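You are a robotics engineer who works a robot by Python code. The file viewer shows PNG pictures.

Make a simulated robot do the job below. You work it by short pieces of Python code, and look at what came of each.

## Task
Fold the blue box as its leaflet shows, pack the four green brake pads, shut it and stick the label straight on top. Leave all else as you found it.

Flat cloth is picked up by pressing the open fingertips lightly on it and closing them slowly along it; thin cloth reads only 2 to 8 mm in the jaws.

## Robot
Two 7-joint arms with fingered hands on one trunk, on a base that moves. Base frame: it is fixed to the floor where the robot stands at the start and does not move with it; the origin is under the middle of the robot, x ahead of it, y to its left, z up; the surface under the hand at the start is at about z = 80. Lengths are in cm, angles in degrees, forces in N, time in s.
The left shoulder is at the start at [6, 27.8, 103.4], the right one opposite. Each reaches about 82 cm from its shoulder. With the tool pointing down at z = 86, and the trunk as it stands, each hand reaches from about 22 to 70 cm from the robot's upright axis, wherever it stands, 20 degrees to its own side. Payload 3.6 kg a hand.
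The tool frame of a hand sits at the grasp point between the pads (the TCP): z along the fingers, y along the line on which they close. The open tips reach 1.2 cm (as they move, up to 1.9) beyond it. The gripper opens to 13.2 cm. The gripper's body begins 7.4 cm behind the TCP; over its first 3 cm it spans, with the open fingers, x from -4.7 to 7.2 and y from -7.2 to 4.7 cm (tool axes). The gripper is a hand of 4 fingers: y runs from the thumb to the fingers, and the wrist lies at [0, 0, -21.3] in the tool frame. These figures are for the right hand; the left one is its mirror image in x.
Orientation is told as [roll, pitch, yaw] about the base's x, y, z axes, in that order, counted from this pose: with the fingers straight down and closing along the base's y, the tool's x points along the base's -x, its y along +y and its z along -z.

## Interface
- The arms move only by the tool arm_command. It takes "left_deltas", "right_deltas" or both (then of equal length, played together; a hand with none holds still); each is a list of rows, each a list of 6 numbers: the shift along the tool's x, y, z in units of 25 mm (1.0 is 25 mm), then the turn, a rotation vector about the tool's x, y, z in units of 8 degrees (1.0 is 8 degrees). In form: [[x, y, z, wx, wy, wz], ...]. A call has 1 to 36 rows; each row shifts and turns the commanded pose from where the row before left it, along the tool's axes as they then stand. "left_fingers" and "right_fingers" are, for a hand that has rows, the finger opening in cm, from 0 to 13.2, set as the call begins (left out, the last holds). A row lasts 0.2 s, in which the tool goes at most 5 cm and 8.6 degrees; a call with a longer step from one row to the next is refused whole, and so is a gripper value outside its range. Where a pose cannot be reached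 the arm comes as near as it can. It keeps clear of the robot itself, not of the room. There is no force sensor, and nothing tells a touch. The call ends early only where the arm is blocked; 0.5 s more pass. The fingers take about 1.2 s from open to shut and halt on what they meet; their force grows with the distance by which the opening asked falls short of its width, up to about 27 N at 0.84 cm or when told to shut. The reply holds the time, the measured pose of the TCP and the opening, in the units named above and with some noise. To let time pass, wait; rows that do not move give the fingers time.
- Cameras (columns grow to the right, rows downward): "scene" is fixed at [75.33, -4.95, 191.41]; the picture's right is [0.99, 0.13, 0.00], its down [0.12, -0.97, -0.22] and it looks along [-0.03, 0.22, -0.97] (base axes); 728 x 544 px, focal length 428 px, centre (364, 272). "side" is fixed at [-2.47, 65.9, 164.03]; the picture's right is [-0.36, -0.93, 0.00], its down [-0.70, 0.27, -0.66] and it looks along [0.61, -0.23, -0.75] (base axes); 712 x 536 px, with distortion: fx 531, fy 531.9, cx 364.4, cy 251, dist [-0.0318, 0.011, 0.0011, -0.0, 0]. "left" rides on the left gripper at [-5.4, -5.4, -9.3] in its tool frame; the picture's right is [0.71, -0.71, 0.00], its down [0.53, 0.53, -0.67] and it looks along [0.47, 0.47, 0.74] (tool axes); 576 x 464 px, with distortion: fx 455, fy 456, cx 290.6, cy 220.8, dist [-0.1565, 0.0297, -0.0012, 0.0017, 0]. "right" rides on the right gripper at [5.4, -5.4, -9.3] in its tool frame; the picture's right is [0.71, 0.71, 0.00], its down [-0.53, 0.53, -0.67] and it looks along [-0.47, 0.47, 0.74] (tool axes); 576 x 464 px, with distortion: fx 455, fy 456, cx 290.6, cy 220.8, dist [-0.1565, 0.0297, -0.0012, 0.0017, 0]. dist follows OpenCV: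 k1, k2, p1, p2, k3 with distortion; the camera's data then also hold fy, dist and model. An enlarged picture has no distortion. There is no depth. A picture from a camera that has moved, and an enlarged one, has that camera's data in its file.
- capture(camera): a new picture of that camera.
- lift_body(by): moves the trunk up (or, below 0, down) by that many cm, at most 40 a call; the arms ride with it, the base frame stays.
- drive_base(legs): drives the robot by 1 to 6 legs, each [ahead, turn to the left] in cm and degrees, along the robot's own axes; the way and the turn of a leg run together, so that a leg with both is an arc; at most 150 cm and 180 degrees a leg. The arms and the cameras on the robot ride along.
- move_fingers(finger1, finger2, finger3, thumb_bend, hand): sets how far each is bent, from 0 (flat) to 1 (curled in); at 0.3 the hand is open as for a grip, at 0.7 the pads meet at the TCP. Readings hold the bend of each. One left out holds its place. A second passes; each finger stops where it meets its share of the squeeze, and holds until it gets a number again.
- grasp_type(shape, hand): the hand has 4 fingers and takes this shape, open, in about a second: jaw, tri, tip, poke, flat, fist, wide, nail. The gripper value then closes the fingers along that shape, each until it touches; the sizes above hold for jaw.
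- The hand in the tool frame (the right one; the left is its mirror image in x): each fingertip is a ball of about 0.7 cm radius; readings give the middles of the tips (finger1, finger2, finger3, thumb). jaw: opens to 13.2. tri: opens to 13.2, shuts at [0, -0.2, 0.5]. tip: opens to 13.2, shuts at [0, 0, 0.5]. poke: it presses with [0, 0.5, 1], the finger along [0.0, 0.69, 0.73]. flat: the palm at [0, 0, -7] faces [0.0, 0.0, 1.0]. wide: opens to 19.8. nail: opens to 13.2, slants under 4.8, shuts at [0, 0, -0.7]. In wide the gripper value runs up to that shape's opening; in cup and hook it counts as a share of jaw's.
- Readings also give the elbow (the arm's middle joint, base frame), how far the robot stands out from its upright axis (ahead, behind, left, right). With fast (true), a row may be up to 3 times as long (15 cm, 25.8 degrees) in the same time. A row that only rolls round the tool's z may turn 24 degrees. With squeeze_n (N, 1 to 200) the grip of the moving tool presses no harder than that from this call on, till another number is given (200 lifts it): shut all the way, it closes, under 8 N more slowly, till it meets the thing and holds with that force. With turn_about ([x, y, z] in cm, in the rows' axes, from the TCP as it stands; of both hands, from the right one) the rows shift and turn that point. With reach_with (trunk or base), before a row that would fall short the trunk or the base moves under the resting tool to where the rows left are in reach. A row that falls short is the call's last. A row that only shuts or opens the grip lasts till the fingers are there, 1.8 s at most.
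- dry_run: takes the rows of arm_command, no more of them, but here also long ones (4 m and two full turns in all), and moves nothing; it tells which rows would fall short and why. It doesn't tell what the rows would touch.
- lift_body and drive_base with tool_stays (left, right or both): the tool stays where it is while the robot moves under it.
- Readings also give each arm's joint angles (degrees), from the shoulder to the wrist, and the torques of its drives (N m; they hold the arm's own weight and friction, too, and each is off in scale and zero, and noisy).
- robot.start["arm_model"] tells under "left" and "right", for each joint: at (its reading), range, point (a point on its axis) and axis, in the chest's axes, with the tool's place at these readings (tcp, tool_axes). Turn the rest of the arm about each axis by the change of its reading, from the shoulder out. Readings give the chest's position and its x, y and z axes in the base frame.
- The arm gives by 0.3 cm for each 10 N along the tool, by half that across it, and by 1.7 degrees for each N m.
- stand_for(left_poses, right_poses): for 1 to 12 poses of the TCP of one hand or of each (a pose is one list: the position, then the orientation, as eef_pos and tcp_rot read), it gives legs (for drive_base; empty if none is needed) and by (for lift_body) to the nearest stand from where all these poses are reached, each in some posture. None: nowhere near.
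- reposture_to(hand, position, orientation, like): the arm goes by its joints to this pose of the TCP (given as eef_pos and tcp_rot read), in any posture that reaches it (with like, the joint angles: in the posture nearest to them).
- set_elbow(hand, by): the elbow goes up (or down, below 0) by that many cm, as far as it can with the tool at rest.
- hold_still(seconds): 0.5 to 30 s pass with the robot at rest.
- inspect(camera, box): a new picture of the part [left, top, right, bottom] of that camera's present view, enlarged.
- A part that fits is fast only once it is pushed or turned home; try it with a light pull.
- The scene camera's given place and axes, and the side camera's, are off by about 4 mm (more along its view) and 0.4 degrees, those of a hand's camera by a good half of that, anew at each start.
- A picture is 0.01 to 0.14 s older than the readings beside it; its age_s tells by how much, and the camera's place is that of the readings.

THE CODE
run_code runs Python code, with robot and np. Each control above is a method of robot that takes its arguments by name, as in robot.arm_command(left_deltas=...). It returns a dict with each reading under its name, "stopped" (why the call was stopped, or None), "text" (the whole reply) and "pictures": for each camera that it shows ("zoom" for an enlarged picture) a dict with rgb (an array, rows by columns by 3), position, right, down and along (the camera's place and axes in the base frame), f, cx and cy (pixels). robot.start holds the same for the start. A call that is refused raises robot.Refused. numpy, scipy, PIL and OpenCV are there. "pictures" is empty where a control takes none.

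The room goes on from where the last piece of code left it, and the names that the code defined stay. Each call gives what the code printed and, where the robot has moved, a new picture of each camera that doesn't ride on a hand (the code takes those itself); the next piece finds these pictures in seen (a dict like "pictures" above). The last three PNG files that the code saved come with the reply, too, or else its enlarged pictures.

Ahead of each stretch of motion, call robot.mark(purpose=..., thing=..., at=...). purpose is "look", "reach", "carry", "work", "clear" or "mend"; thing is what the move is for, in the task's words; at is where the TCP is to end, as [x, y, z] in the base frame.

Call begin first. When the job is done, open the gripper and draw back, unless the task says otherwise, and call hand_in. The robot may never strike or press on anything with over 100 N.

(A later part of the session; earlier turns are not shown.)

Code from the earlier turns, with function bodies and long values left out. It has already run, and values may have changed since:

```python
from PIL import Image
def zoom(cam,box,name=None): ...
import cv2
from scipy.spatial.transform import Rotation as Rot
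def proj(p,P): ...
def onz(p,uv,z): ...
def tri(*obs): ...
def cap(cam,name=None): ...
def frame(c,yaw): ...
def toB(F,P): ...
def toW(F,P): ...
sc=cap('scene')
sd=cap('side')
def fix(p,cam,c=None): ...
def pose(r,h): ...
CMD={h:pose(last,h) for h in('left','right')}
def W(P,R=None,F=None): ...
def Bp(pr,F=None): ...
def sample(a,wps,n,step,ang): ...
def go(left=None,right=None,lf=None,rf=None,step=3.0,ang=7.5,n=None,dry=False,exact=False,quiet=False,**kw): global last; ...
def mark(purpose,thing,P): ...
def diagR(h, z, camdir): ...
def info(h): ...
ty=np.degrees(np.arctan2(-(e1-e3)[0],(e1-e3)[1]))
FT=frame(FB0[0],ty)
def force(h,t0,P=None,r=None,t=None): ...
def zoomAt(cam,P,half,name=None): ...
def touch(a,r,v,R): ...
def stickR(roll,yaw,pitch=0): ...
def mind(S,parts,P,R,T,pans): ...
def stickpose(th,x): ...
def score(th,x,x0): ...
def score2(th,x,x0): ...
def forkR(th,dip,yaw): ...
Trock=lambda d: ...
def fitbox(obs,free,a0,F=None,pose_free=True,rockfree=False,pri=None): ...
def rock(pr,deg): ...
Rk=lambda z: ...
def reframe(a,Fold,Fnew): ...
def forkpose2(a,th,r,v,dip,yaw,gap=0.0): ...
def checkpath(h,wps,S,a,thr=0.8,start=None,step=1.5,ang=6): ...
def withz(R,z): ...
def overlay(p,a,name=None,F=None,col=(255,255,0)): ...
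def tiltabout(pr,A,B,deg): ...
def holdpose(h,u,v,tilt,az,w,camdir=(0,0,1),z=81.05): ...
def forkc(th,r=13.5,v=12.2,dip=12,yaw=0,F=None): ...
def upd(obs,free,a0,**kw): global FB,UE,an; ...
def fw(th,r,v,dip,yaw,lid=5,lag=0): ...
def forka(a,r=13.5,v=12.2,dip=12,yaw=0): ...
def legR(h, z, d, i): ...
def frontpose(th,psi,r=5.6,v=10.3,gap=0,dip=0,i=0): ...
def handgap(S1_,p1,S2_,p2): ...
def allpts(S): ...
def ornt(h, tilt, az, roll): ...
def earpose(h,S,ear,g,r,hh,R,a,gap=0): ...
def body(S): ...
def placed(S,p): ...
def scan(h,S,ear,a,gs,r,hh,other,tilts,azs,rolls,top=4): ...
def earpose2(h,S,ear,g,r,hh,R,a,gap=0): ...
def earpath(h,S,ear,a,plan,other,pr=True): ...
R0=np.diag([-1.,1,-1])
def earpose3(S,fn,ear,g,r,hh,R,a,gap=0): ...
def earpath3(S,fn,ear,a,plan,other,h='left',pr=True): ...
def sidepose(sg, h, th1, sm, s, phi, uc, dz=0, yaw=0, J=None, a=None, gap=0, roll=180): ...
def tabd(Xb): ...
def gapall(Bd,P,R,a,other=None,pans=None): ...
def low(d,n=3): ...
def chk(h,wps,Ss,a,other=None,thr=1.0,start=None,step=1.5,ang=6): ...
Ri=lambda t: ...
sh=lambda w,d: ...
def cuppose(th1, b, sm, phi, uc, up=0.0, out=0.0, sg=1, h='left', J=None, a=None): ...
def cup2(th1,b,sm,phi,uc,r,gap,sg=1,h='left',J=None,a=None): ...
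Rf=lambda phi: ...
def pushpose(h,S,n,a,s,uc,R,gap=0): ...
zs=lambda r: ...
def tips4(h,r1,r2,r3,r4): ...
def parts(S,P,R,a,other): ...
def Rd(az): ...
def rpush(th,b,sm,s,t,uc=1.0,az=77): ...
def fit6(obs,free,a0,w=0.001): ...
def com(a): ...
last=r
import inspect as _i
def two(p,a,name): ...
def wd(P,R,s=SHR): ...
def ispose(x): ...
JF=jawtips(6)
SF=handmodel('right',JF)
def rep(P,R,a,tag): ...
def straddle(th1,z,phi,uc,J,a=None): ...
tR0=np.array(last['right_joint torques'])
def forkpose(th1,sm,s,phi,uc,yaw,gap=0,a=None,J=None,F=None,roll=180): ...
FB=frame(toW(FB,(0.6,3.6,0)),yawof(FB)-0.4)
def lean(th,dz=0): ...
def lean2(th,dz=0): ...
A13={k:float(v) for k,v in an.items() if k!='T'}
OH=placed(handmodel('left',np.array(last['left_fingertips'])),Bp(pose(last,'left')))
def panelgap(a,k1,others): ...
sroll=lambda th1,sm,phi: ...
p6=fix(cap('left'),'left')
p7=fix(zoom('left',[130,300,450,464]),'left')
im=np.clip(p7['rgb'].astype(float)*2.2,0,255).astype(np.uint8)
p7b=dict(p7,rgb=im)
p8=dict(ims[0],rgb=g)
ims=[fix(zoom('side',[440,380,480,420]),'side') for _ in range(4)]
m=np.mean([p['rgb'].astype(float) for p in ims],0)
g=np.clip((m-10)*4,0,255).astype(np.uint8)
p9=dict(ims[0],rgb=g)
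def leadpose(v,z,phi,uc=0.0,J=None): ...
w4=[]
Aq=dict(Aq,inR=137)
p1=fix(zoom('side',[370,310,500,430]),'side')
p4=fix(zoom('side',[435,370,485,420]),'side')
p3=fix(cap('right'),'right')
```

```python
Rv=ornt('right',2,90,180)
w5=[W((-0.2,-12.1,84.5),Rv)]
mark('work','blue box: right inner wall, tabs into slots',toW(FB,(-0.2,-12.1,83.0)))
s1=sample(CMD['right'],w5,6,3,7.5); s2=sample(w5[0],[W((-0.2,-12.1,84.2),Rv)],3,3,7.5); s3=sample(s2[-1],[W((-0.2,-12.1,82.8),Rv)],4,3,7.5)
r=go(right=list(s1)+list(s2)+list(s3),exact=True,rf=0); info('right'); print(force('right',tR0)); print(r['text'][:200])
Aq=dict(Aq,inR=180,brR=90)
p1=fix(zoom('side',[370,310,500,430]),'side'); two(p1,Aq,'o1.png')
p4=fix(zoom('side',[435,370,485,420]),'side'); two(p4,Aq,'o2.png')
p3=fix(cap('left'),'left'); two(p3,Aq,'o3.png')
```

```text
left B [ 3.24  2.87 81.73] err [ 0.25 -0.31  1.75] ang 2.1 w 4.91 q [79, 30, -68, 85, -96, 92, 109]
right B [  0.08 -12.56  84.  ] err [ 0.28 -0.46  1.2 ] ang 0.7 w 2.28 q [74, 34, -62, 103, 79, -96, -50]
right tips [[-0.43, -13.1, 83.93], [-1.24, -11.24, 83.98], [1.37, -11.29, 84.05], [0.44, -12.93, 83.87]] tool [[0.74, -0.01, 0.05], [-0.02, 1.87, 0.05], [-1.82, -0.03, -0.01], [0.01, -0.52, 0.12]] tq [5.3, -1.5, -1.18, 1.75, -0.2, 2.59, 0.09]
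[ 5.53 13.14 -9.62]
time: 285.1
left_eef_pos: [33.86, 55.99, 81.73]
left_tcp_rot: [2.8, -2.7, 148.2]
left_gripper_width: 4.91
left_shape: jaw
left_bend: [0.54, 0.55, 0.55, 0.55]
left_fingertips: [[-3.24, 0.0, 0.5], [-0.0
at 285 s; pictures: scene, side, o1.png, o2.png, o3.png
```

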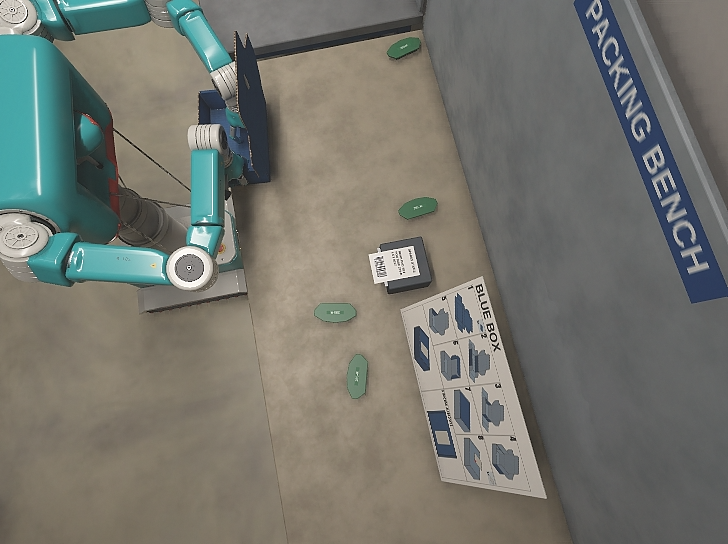

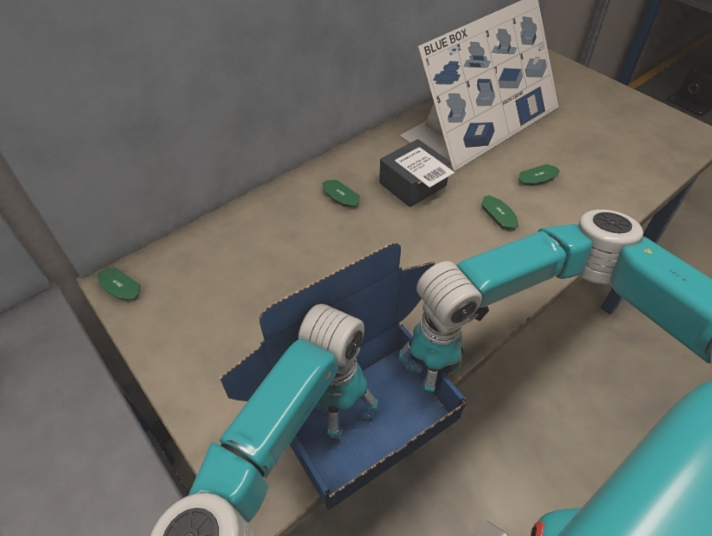

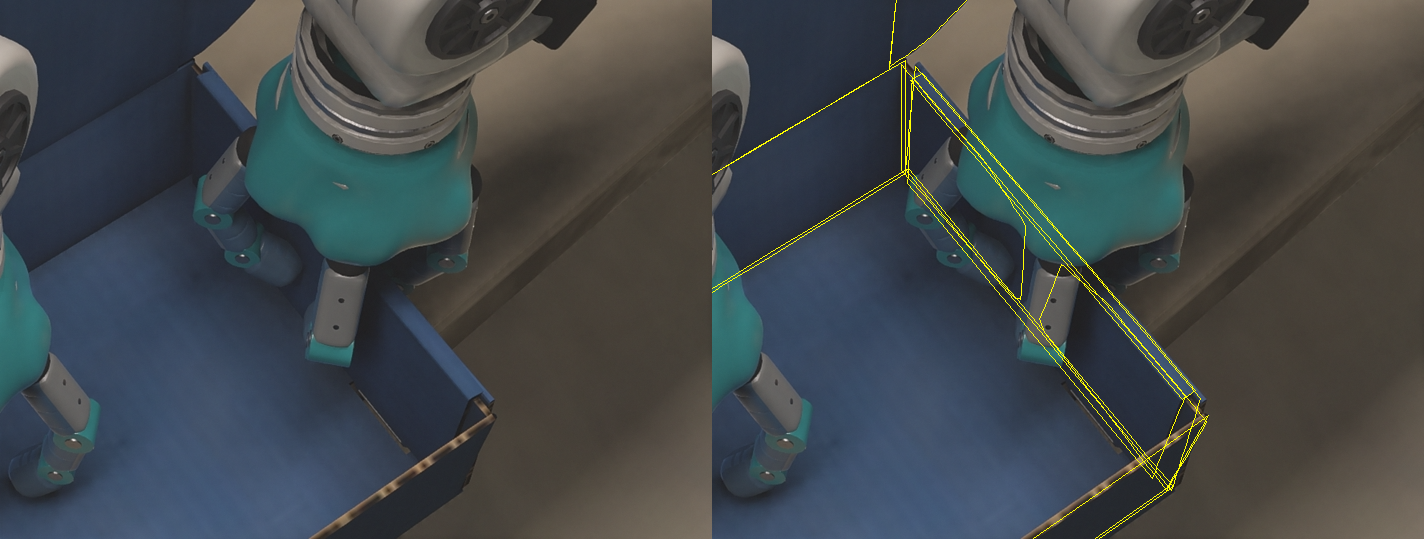

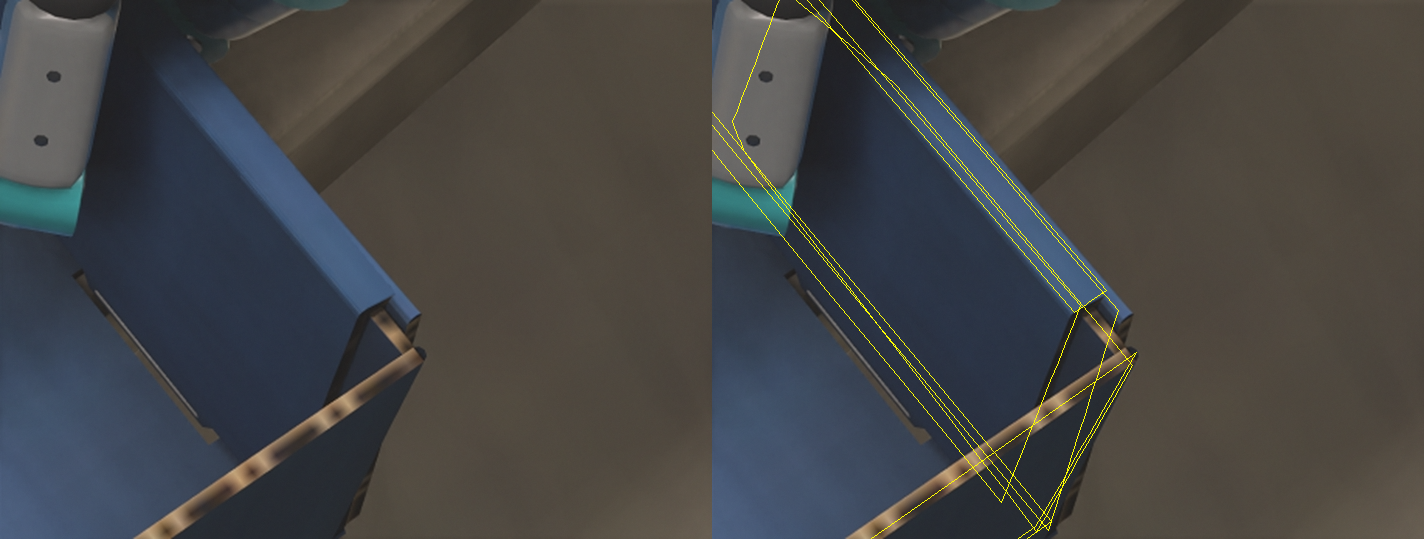

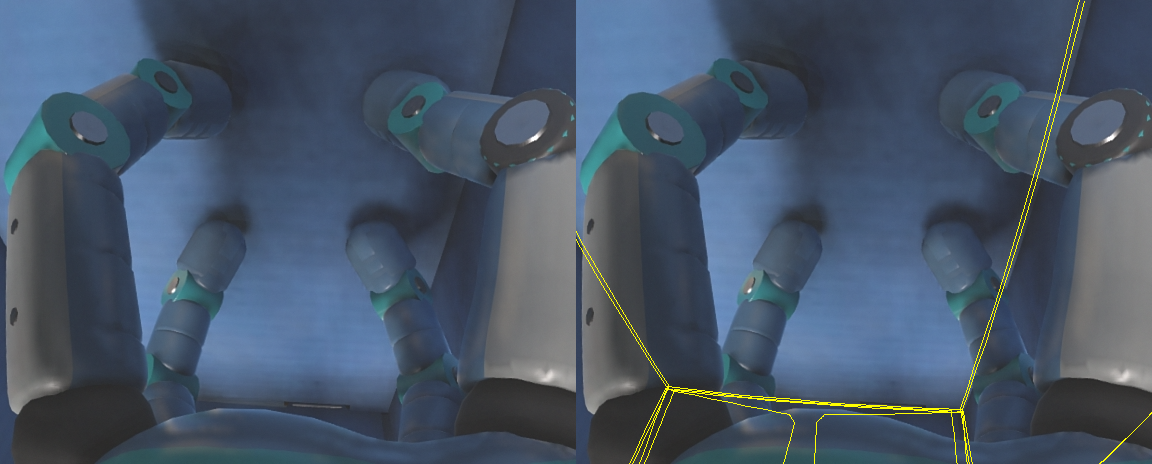

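```python
def bright(cam,box,gain=2.5,off=10,n=3):
    ims=[fix(zoom(cam,box),cam) for _ in range(n)]; m=np.mean([p['rgb'].astype(float) for p in ims],0); return dict(ims[0],rgb=np.clip((m-off)*gain,0,255).astype(np.uint8))
pa=bright('left',[270,385,366,425],2.5); Image.fromarray(cv2.resize(pa['rgb'],None,fx=2,fy=2)).save('a.png')
u,v=proj(sd,toW(FB,(-4.28,-11.87,80.3))); pb=bright('side',[int(u-14),int(v-12),int(u+14),int(v+12)]); Image.fromarray(pb['rgb']).save('b.png')
u,v=proj(sc,toW(FB,(-4.28,11.87,80.3))); pc=bright('scene',[int(u-18),int(v-14),int(u+18),int(v+12)]); Image.fromarray(pc['rgb']).save('c.png')
```

```text
at 285 s; pictures: a.png, b.png, c.png
```

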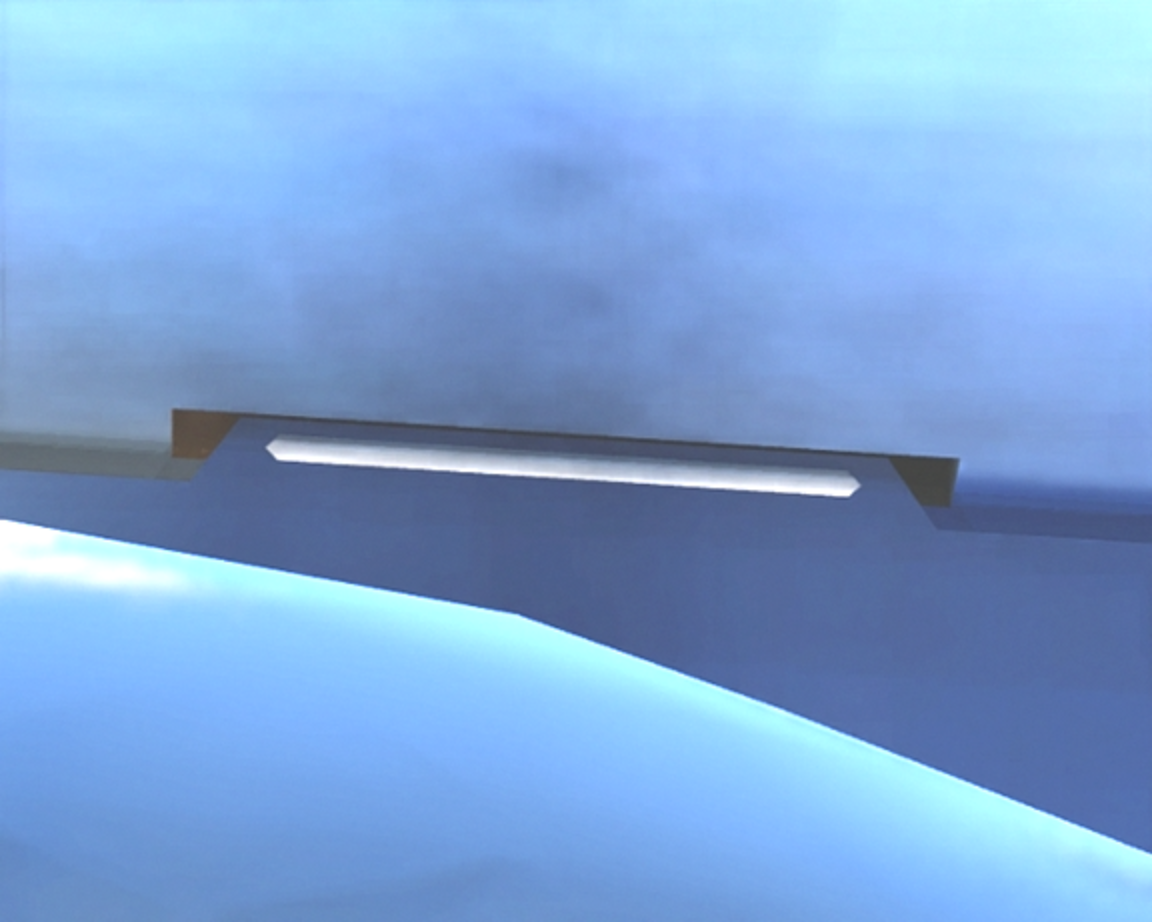

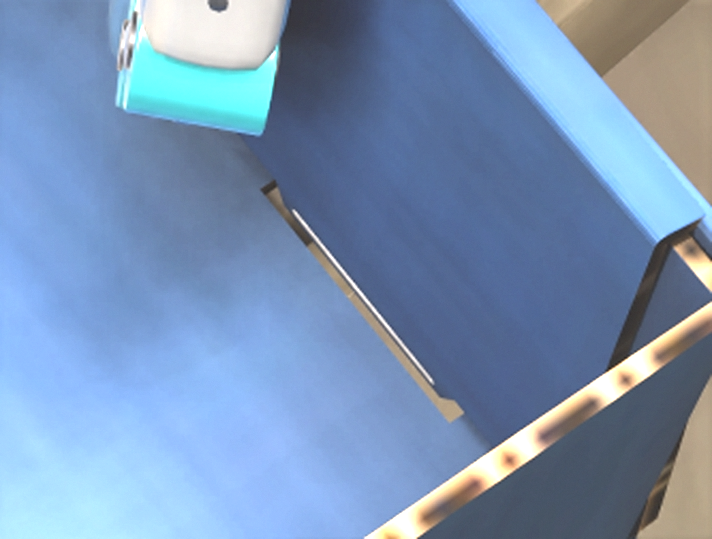

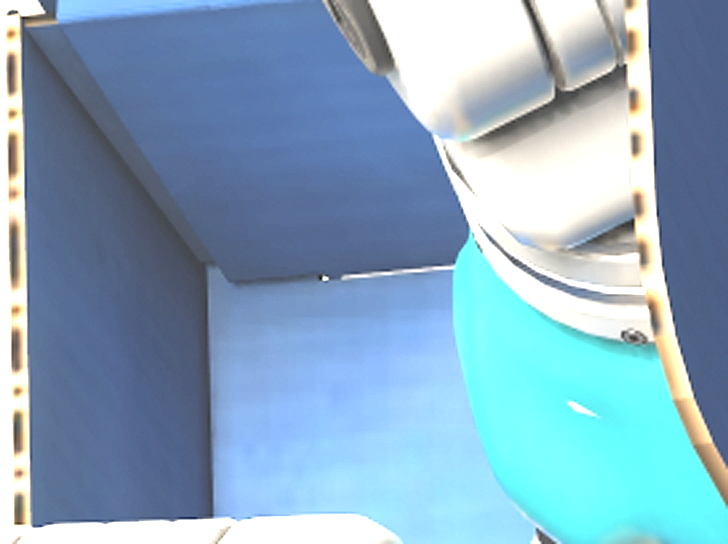

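```python
print([l for l in r['text'].split('\n') if not any(l.startswith(x) for x in('left','right','chest','trunk','robot','stands'))])
p=fix(cap('right'),'right'); two(p,Aq,'a.png')
print(proj(p,toW(FB,np.array([(-4.28,11.87,80.3),(4.28,11.87,80.3)]))))
u,v=proj(sc,toW(FB,(-7.8,12.1,87.7))); pc=bright('scene',[int(u-10),int(v-8),int(u+14),int(v+10)],2); Image.fromarray(pc['rgb']).save('b.png')
u,v=proj(sd,toW(FB,(-7.8,12.1,87.7))); pb=bright('side',[int(u-14),int(v-12),int(u+14),int(v+12)],2); u,v=proj(sd,toW(FB,(-7.8,-12.1,87.7))); pb2=bright('side',[int(u-14),int(v-12),int(u+14),int(v+12)],2); Image.fromarray(np.hstack([pb['rgb'],pb2['rgb']])).save('c.png')
```

```text
['time: 285.1']
[[347.7  428.97]
 [226.71 427.49]]
at 285 s; pictures: a.png, b.png, c.png
```

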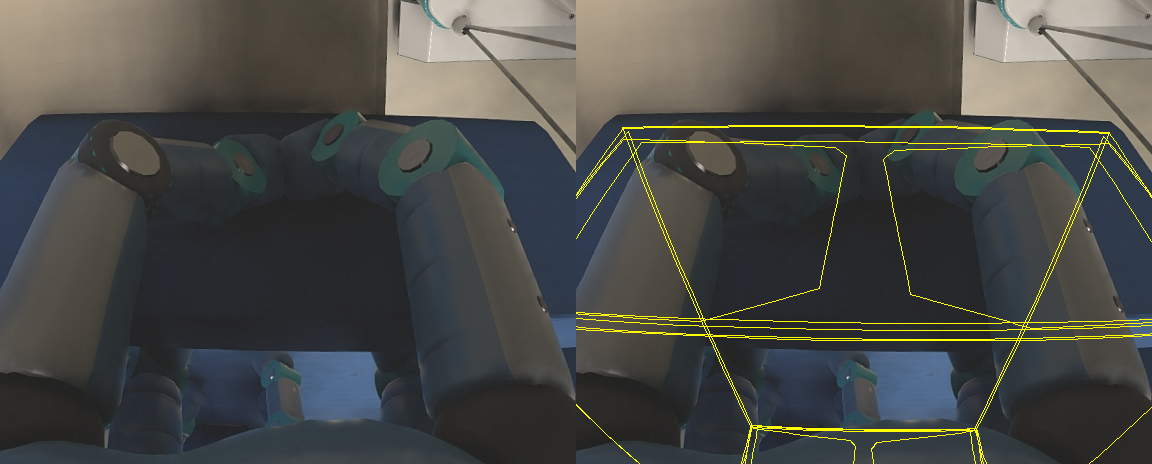

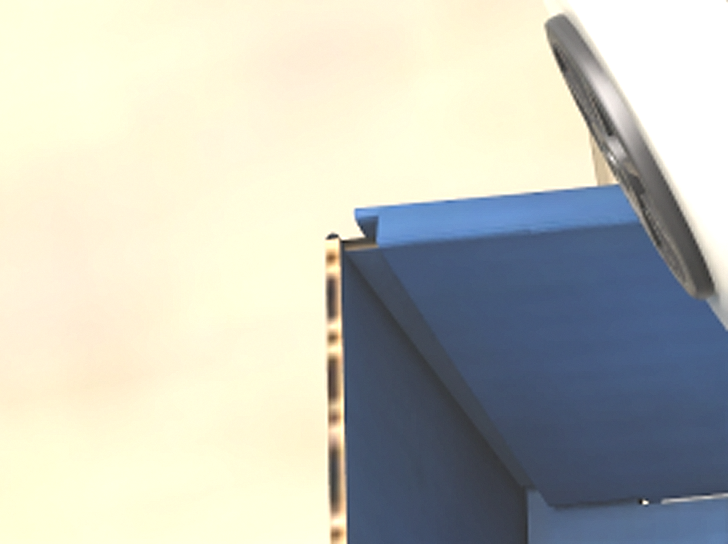

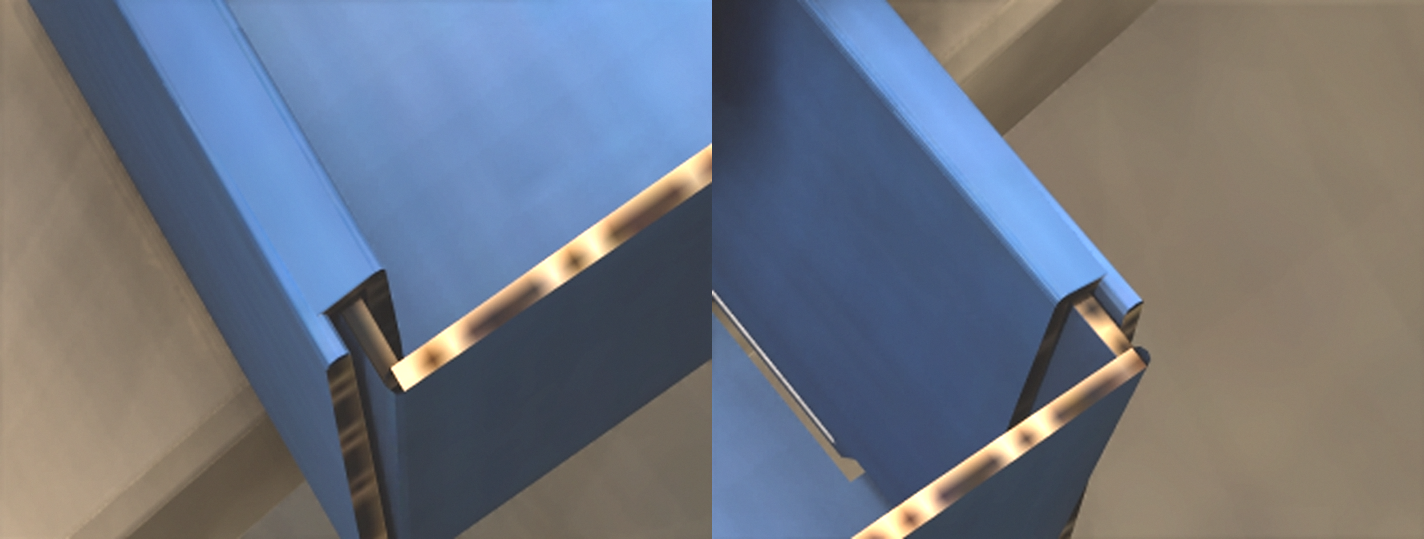

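```python
pa0=pa
tgt=W((-0.1,-12.35,81.7),Rv); mark('work','blue box: press right tabs home',tgt[0])
r=go(right=[tgt],step=0.4); info('right'); print(force('right',tR0))
pa=bright('left',[270,385,366,425],2.5); Image.fromarray(cv2.resize(np.vstack([pa0['rgb'][150:330],pa['rgb'][150:330]]),None,fx=2,fy=2)).save('a.png')
u,v=proj(sd,toW(FB,(-7.8,-12.1,87.7))); pb3=bright('side',[int(u-14),int(v-12),int(u+14),int(v+12)],2); Image.fromarray(np.hstack([pb2['rgb'],pb3['rgb']])).save('c.png')
```

```text
left B [ 3.22  2.96 81.81] err [ 0.23 -0.23  1.83] ang 2.6 w 4.84 q [79, 30, -68, 85, -97, 92, 109]
right B [  0.04 -12.55  83.87] err [ 0.14 -0.2   2.17] ang 0.9 w 2.28 q [74, 34, -62, 103, 78, -95, -50]
right tips [[-0.47, -13.08, 83.79], [-1.28, -11.22, 83.86], [1.34, -11.27, 83.95], [0.41, -12.91, 83.74]] tool [[0.74, -0.01, 0.05], [-0.02, 1.87, 0.05], [-1.82, -0.03, -0.01], [0.01, -0.52, 0.12]] tq [-2.04, -0.44, -7.97, 0.1, -0.72, 1.68, 0.0]
[  7.87   9.7  -29.22]
at 286 s; pictures: scene, side, a.png, c.png
```

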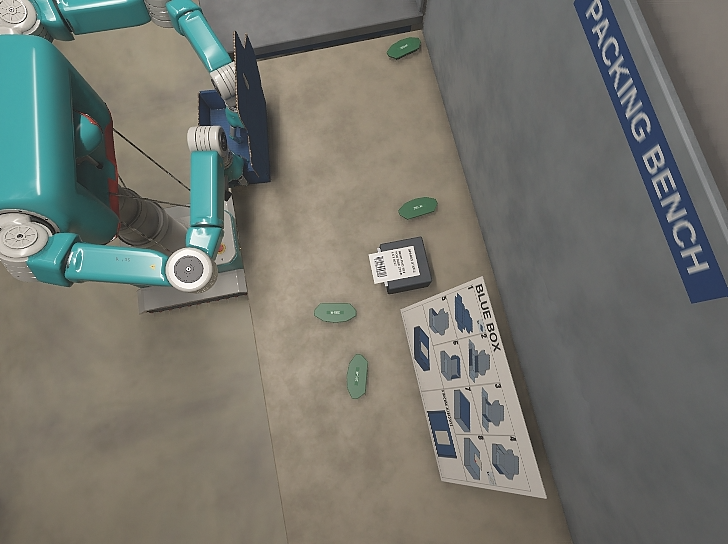

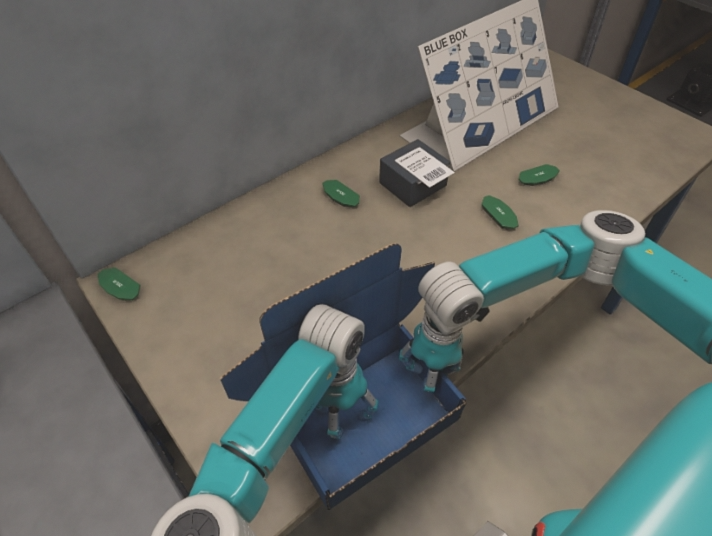

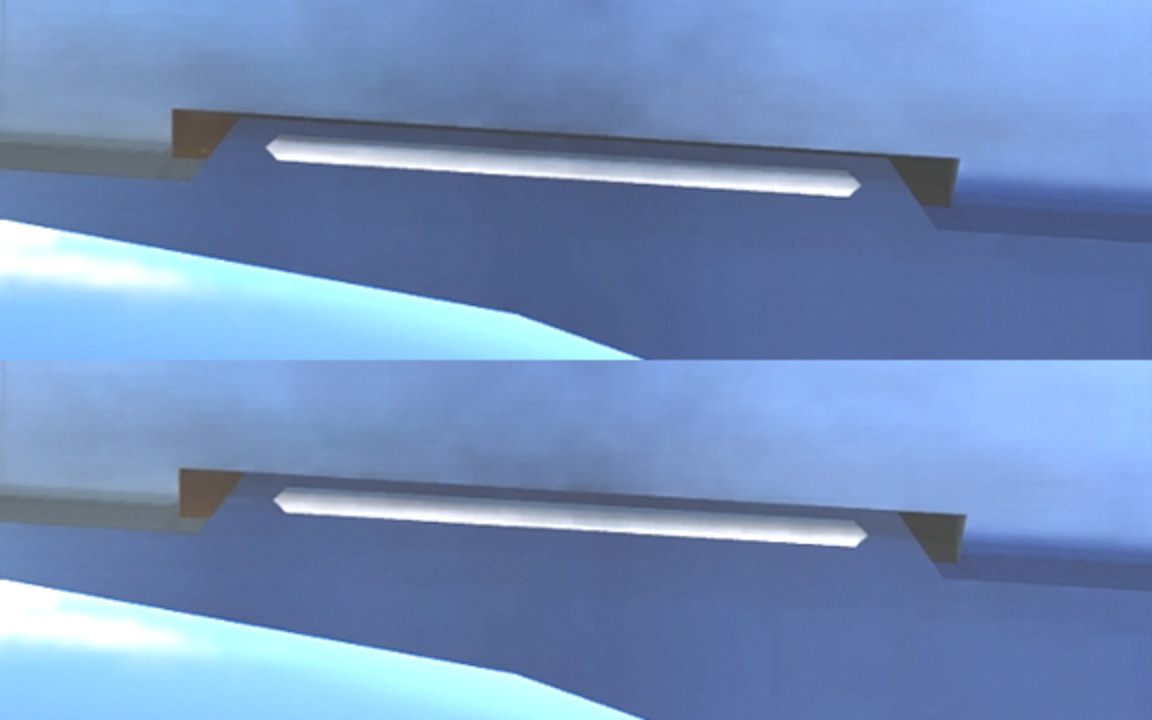

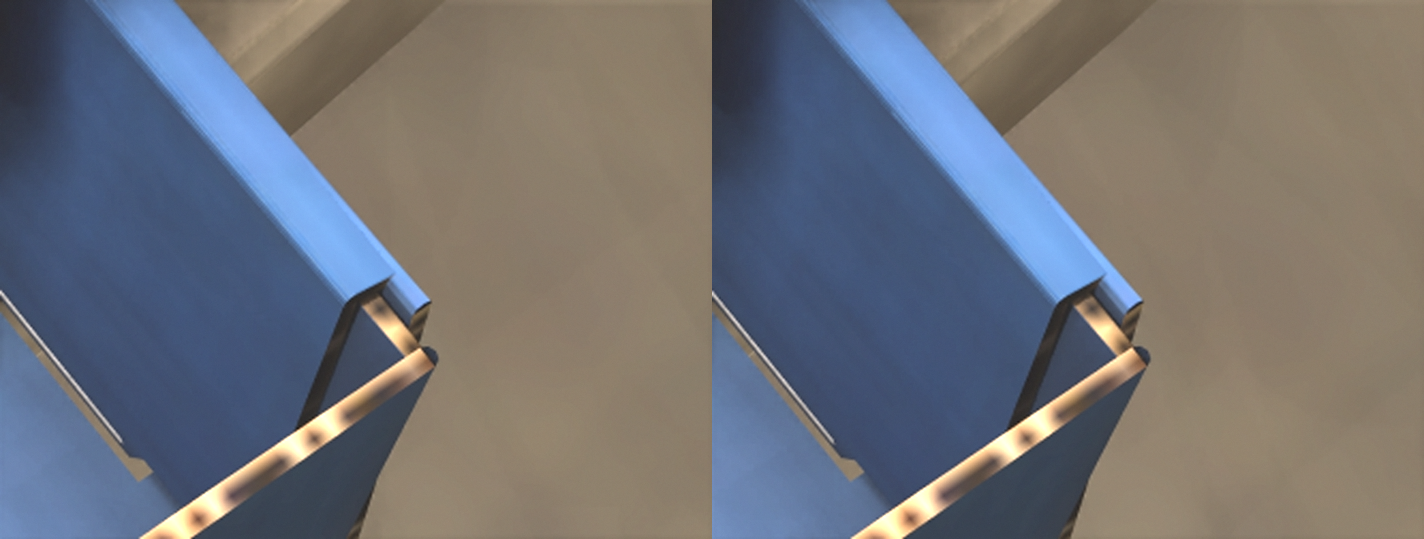

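```python
print(last['robot x, y, heading'], toB(FT,np.r_[last['robot x, y, heading'][:2],0]), last['chest position'], last['stands out'])
PADS={'L':(35.5,23.5),'M':(27.5,-26.3),'R1':(0,-50),'R2':(2,-67)}
ims=[];PZ={}
for k,(u,v) in PADS.items():
    a=zoomAt('scene',toW(FT,(u,v,81.5)),30); b=zoomAt('side',toW(FT,(u,v,81.5)),32); PZ[k]=(a,b)
    ims.append((a['rgb'],b['rgb']))
def tile(L,nc,name,w=600,h=450):
    L=[cv2.resize(x,(w,h)) for x in L]; Image.fromarray(np.vstack([np.hstack(L[i:i+nc]) for i in range(0,len(L),nc)])).save(name)
tile([x[0] for x in ims],2,'a.png'); tile([x[1] for x in ims],2,'b.png')
zoom('side',[400,250,712,536],'c.png');
print([ (PZ[k][0]['rgb'].shape,PZ[k][1]['rgb'].shape) for k in PZ])
```

```text
[-8.51, 34.12, 18.5] [-61.03  -1.08   0.  ] [-7.55, 34.34, 107.29] [53.3, 26.0, 39.4, 42.3]
[((544, 728, 3), (539, 712, 3)), ((544, 728, 3), (539, 712, 3)), ((544, 728, 3), (539, 712, 3)), ((544, 728, 3), (539, 712, 3))]
at 286 s; pictures: a.png, b.png, c.png
```

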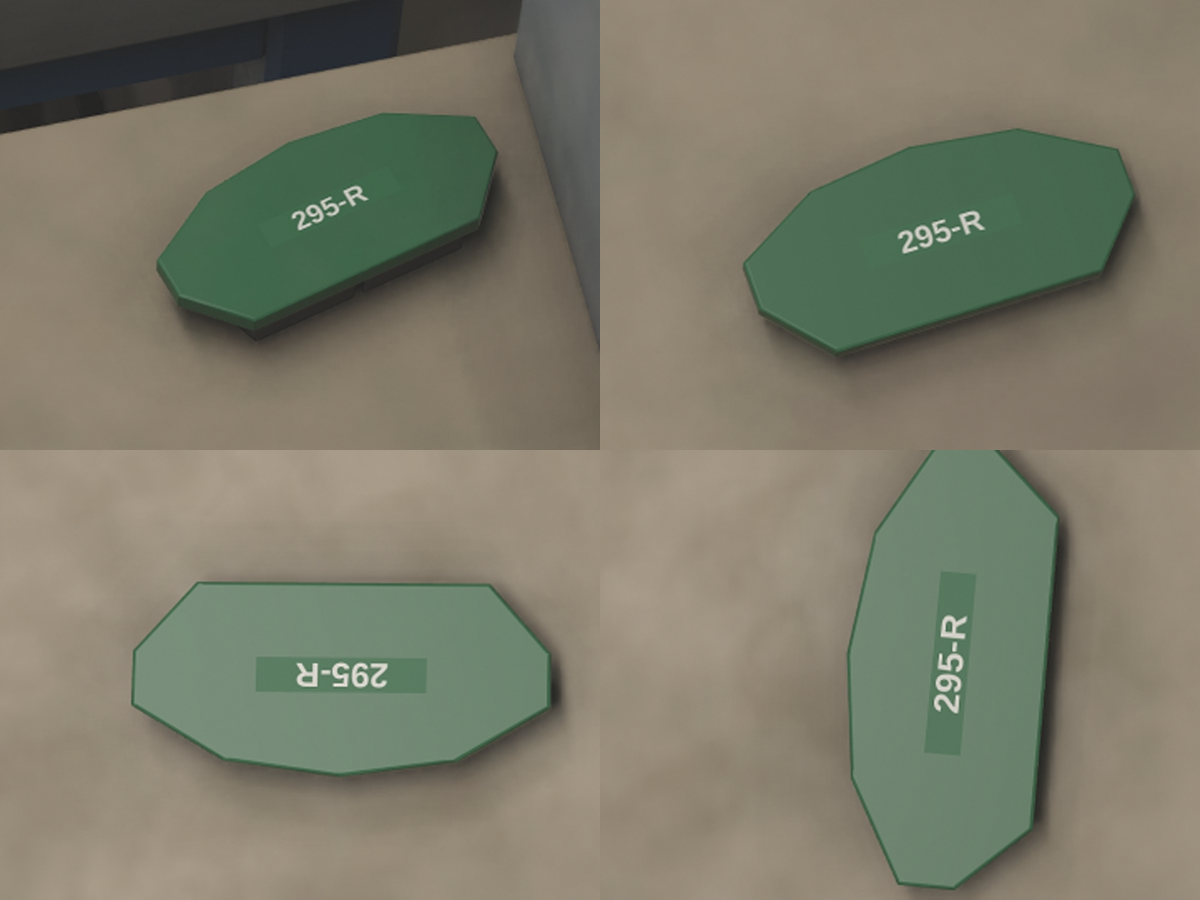

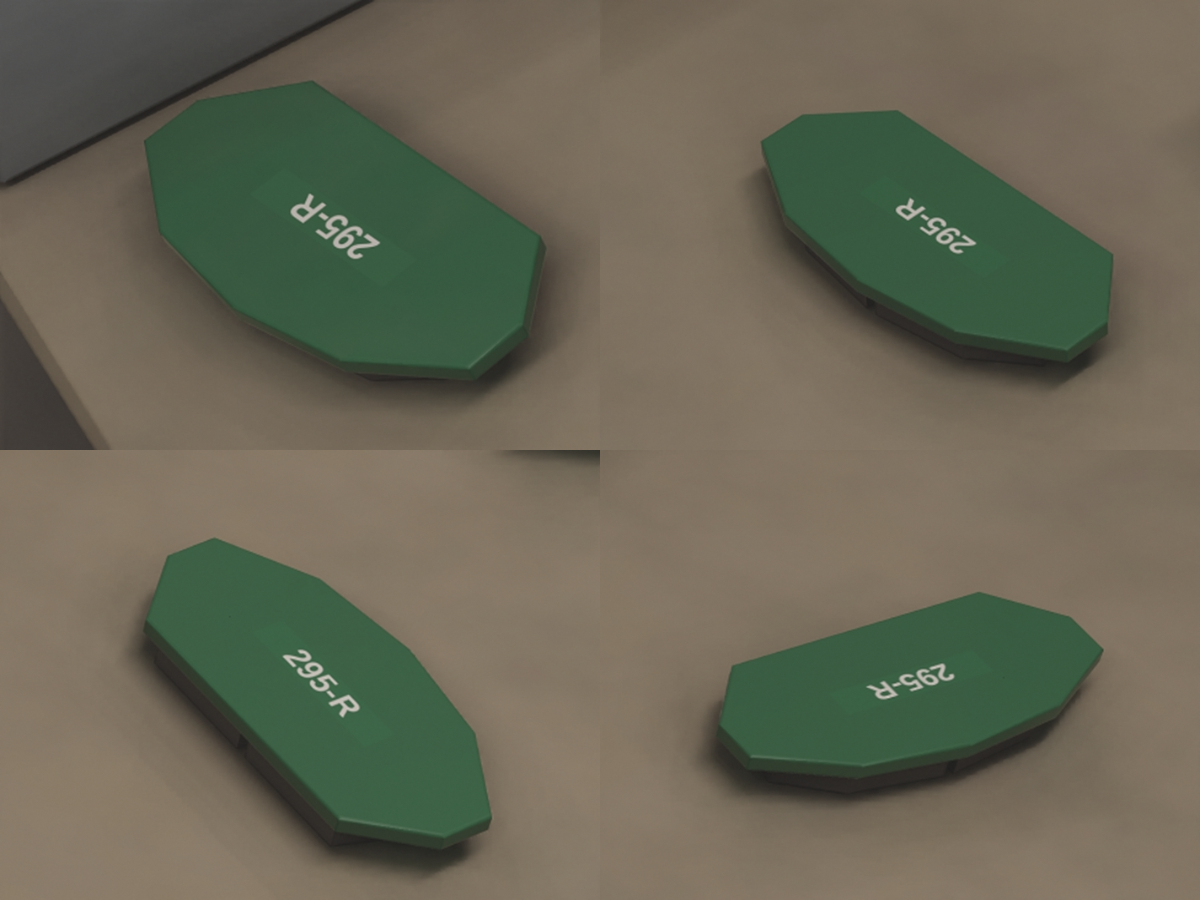

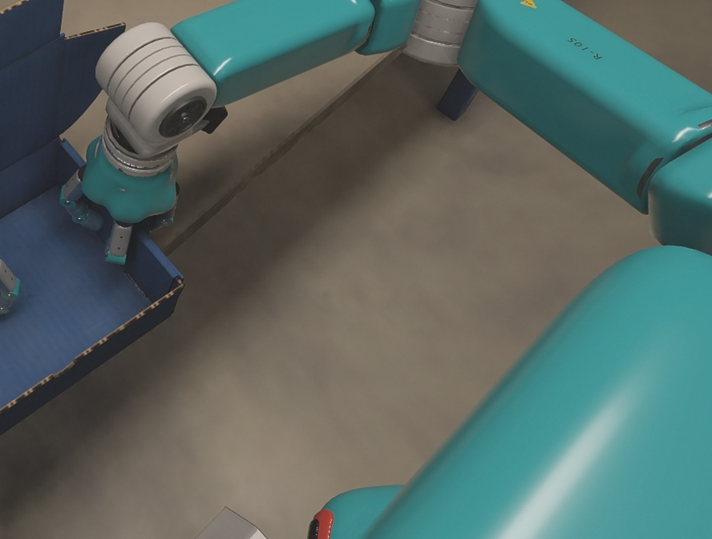

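```python
PX={'L':(dict(A=(255,319),B=(478,218),C=(497,152),D=(474,117),E=(383,113),F=(289,143),G=(206,193),H=(158,261),I=(179,295)),dict(A=(541,236),B=(312,81),C=(197,100),D=(145,141),E=(161,231),F=(237,305),G=(344,360),H=(471,368),I=(524,324))),
'M':(dict(A=(236,350),B=(501,269),C=(533,193),D=(517,149),E=(416,129),F=(309,148),G=(212,191),H=(144,265),I=(161,310)),dict(A=(512,254),B=(298,110),C=(203,115),D=(162,141),E=(186,212),F=(260,281),G=(358,332),H=(467,349),I=(506,321))),
'R1':(dict(A=(490,135),B=(198,132),C=(134,201),D=(133,255),E=(223,308),F=(340,324),G=(457,311),H=(550,257),I=(550,204)),dict(A=(146,171),B=(339,367),C=(444,386),D=(491,367),E=(474,282),F=(409,199),G=(320,129),H=(214,88),I=(168,106))),
'R2':(dict(A=(432,378),B=(458,68),E=(275,83),F=(248,203),G=(252,328),H=(298,434),I=(355,438)),dict(A=(379,142),B=(133,216),C=(120,274),D=(149,305),E=(263,315),F=(369,296),G=(460,256),H=(503,199),I=(471,167)))}
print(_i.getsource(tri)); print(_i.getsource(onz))
PD={}
for k,(ca,cb) in PX.items():
    a,b=PZ[k]; out={}
    for n in ca:
        ua=np.array(ca[n])*(728/600,544/450); ub=np.array(cb[n])*(712/600,539/450)
        t=tri(a,ua,b,ub) if tri.__code__.co_argcount==4 else tri([(a,ua),(b,ub)])
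        out[n]=(t,ua,ub)
    PD[k]=out
print(PD['L']['A'])
```

```text
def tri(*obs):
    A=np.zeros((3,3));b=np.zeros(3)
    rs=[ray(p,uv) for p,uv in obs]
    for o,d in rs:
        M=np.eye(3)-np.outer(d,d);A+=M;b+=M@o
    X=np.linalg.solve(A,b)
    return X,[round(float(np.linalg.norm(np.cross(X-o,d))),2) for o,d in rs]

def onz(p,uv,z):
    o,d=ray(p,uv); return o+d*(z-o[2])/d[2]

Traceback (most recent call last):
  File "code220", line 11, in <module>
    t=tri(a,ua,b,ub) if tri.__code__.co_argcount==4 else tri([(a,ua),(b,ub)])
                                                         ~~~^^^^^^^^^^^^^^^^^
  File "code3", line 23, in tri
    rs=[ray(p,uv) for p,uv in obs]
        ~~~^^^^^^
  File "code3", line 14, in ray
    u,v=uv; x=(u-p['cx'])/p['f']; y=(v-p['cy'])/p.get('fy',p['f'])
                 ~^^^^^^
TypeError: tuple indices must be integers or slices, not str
at 286 s; pictures: none, as the robot has not moved
```

```python
PD={};PF={}
for k,(ca,cb) in PX.items():
    a,b=PZ[k]; out={}; rr=[]
    for n in ca:
        ua=np.array(ca[n])*(728/600,544/450); ub=np.array(cb[n])*(712/600,539/450)
        X,e=tri((a,ua),(b,ub)); out[n]=toB(FT,X); rr.append(e[0])
    PD[k]=out; d=(out['B']-out['A'])+(out['E']-out['G']); yaw=np.degrees(np.arctan2(d[1],d[0])); c=((out['A']+out['B'])/2+out['F'])/2
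    PF[k]=frame(toW(FT,(c[0],c[1],0)),ty+yaw)
    print(k,'centre',c.round(2),'yaw %.1f'%yaw,'res',max(rr),{n:toB(PF[k],toW(FT,p)).round(2).tolist() for n,p in out.items()})
```

```text
L centre [35.11 22.87 81.69] yaw 14.9 res 0.02 {'A': [-3.74, -2.42, 81.68], 'B': [3.74, -2.42, 81.7], 'C': [5.36, -0.67, 81.67], 'D': [5.33, 0.7, 81.67], 'E': [2.99, 2.07, 81.67], 'F': [0.0, 2.42, 81.7], 'G': [-2.98, 2.06, 81.66], 'H': [-5.31, 0.69, 81.63], 'I': [-5.34, -0.67, 81.69]}
M centre [ 27.12 -26.78  81.71] yaw 5.3 res 0.07 {'A': [-3.75, -2.43, 81.75], 'B': [3.76, -2.44, 81.77], 'C': [5.31, -0.66, 81.78], 'D': [5.35, 0.68, 81.73], 'E': [2.95, 2.06, 81.77], 'F': [-0.01, 2.43, 81.67], 'G': [-2.94, 2.04, 81.67], 'H': [-5.3, 0.64, 81.68], 'I': [-5.27, -0.71, 81.67]}
R1 centre [ -0.3  -50.08  81.67] yaw 167.0 res 0.07 {'A': [-3.74, -2.45, 81.6], 'B': [3.76, -2.44, 81.68], 'C': [5.34, -0.65, 81.65], 'D': [5.32, 0.73, 81.61], 'E': [2.97, 2.06, 81.7], 'F': [-0.01, 2.44, 81.7], 'G': [-2.98, 2.08, 81.67], 'H': [-5.33, 0.68, 81.68], 'I': [-5.31, -0.69, 81.68]}
R2 centre [  1.76 -66.58  81.71] yaw 72.5 res 0.1 {'A': [-3.74, -2.45, 81.78], 'B': [3.73, -2.44, 81.72], 'E': [2.94, 2.07, 81.75], 'F': [0.0, 2.45, 81.68], 'G': [-2.97, 2.07, 81.72], 'H': [-5.33, 0.68, 81.75], 'I': [-5.32, -0.69, 81.77]}
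at 286 s; pictures: none, as the robot has not moved
```

```python
def topose(w):
    M=w[1]@R0.T if 0 else w[1]@np.linalg.inv(R0); e=Rot.from_matrix(M).as_euler('xyz',degrees=True); return [round(float(x),2) for x in list(w[0])+list(e)]
print(topose(pose(last,'left')),last['left_eef_pos'],last['left_tcp_rot'])
def padgrip(h,k,camaz,z=81.6,tilt=0):
    a=np.radians(camaz); R=diagR(h,np.array([0,0,-1.]),(np.cos(a),np.sin(a),0)); R=Rot.from_euler('y',-tilt,degrees=True).as_matrix()@R; return W((0,0,z),R,PF[k])
for nm,L,Rr in (('L',[padgrip('left','L',90)],None),('M',None,[padgrip('right','M',-90)]),('R',None,[padgrip('right','R1',90),padgrip('right','R2',180)]),('all',[padgrip('left','L',90)],[padgrip('right','M',-90),padgrip('right','R1',90),padgrip('right','R2',180)])):
    kw={}
    if L: kw['left_poses']=[topose(w) for w in L]
    if Rr: kw['right_poses']=[topose(w) for w in Rr]
    r=robot.stand_for(**kw); print(nm,r['text'])
```

```text
[33.82, 56.07, 81.81, 2.4, -2.4, 148.2] [33.82, 56.07, 81.81] [2.4, -2.4, 148.2]
L legs: [[0.0, 18.4], [23.72, 0.0], [0.0, -78.4]]
by: 10.0
M legs: [[0.0, -33.7], [27.04, 0.0], [0.0, 63.7]]
by: 0.0
R legs: [[0.0, -45.0], [21.21, 0.0], [0.0, 45.0]]
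by: 0.0
all legs: None
by: None
at 286 s; pictures: scene, side
```

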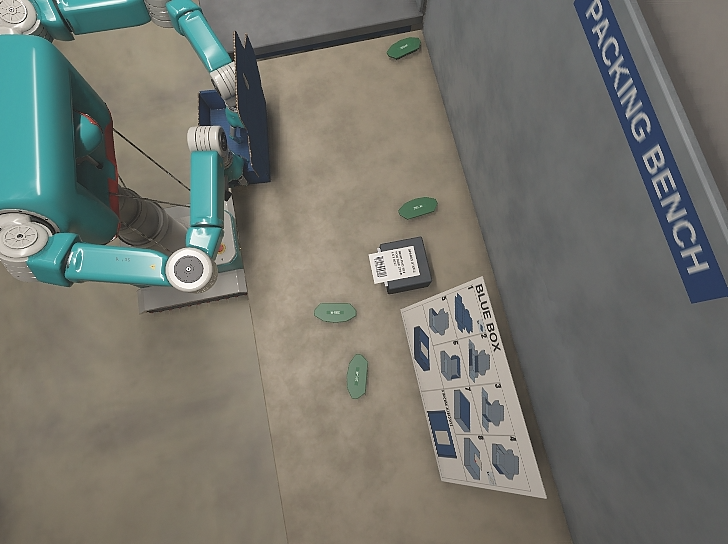

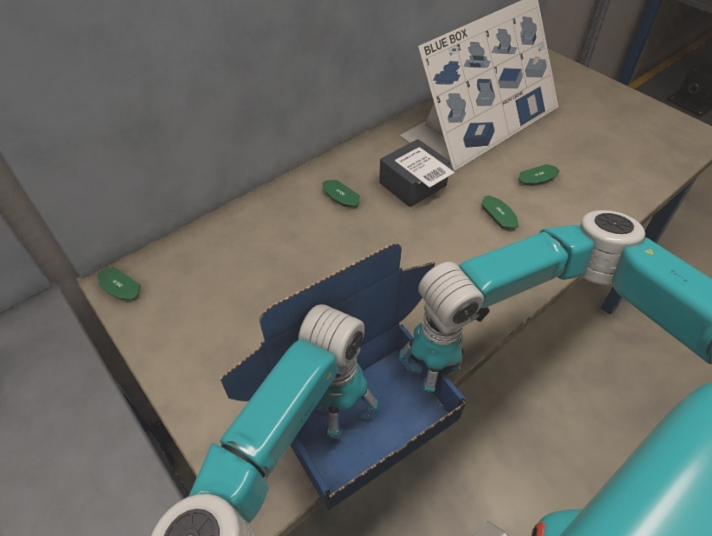

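```python
pa=fix(zoom('scene',[0,20,300,340]),'scene'); pb=fix(zoom('side',[150,380,712,536]),'side')
def drawpts(p,Ps,col=(255,255,0),im=None):
    im=np.ascontiguousarray(p['rgb'].copy()) if im is None else im
    for q in proj(p,np.array(Ps)): cv2.circle(im,(int(q[0]),int(q[1])),2,col,-1)
    return im
FR=frame(np.r_[last['robot x, y, heading'][:2],0],last['robot x, y, heading'][2])
im=drawpts(pa,[toW(FR,(0,0,z)) for z in range(0,121,10)]); im=drawpts(pa,[toW(FR,(x,y,0)) for x in(-26,26) for y in(-26,26)],(255,0,0),im); im=drawpts(pa,[toW(FR,(x,0,80)) for x in range(5,41,5)],(0,255,0),im)
Image.fromarray(cv2.resize(im,None,fx=1.6,fy=1.6)).save('a.png')
im=drawpts(pb,[toW(FR,(x,0,80)) for x in range(5,41,5)],(0,255,0)); im=drawpts(pb,[toW(FT,(-19,26,z)) for z in range(0,81,10)],(255,0,0),im); Image.fromarray(cv2.resize(np.clip(im*1.5,0,255).astype(np.uint8),None,fx=2,fy=2)).save('b.png')
pc=fix(cap('right'),'right'); pd=bright('right',[380,0,576,160],1.3,0,1); Image.fromarray(pd['rgb']).save('c.png')
```

```text
at 286 s; pictures: a.png, b.png, c.png
```

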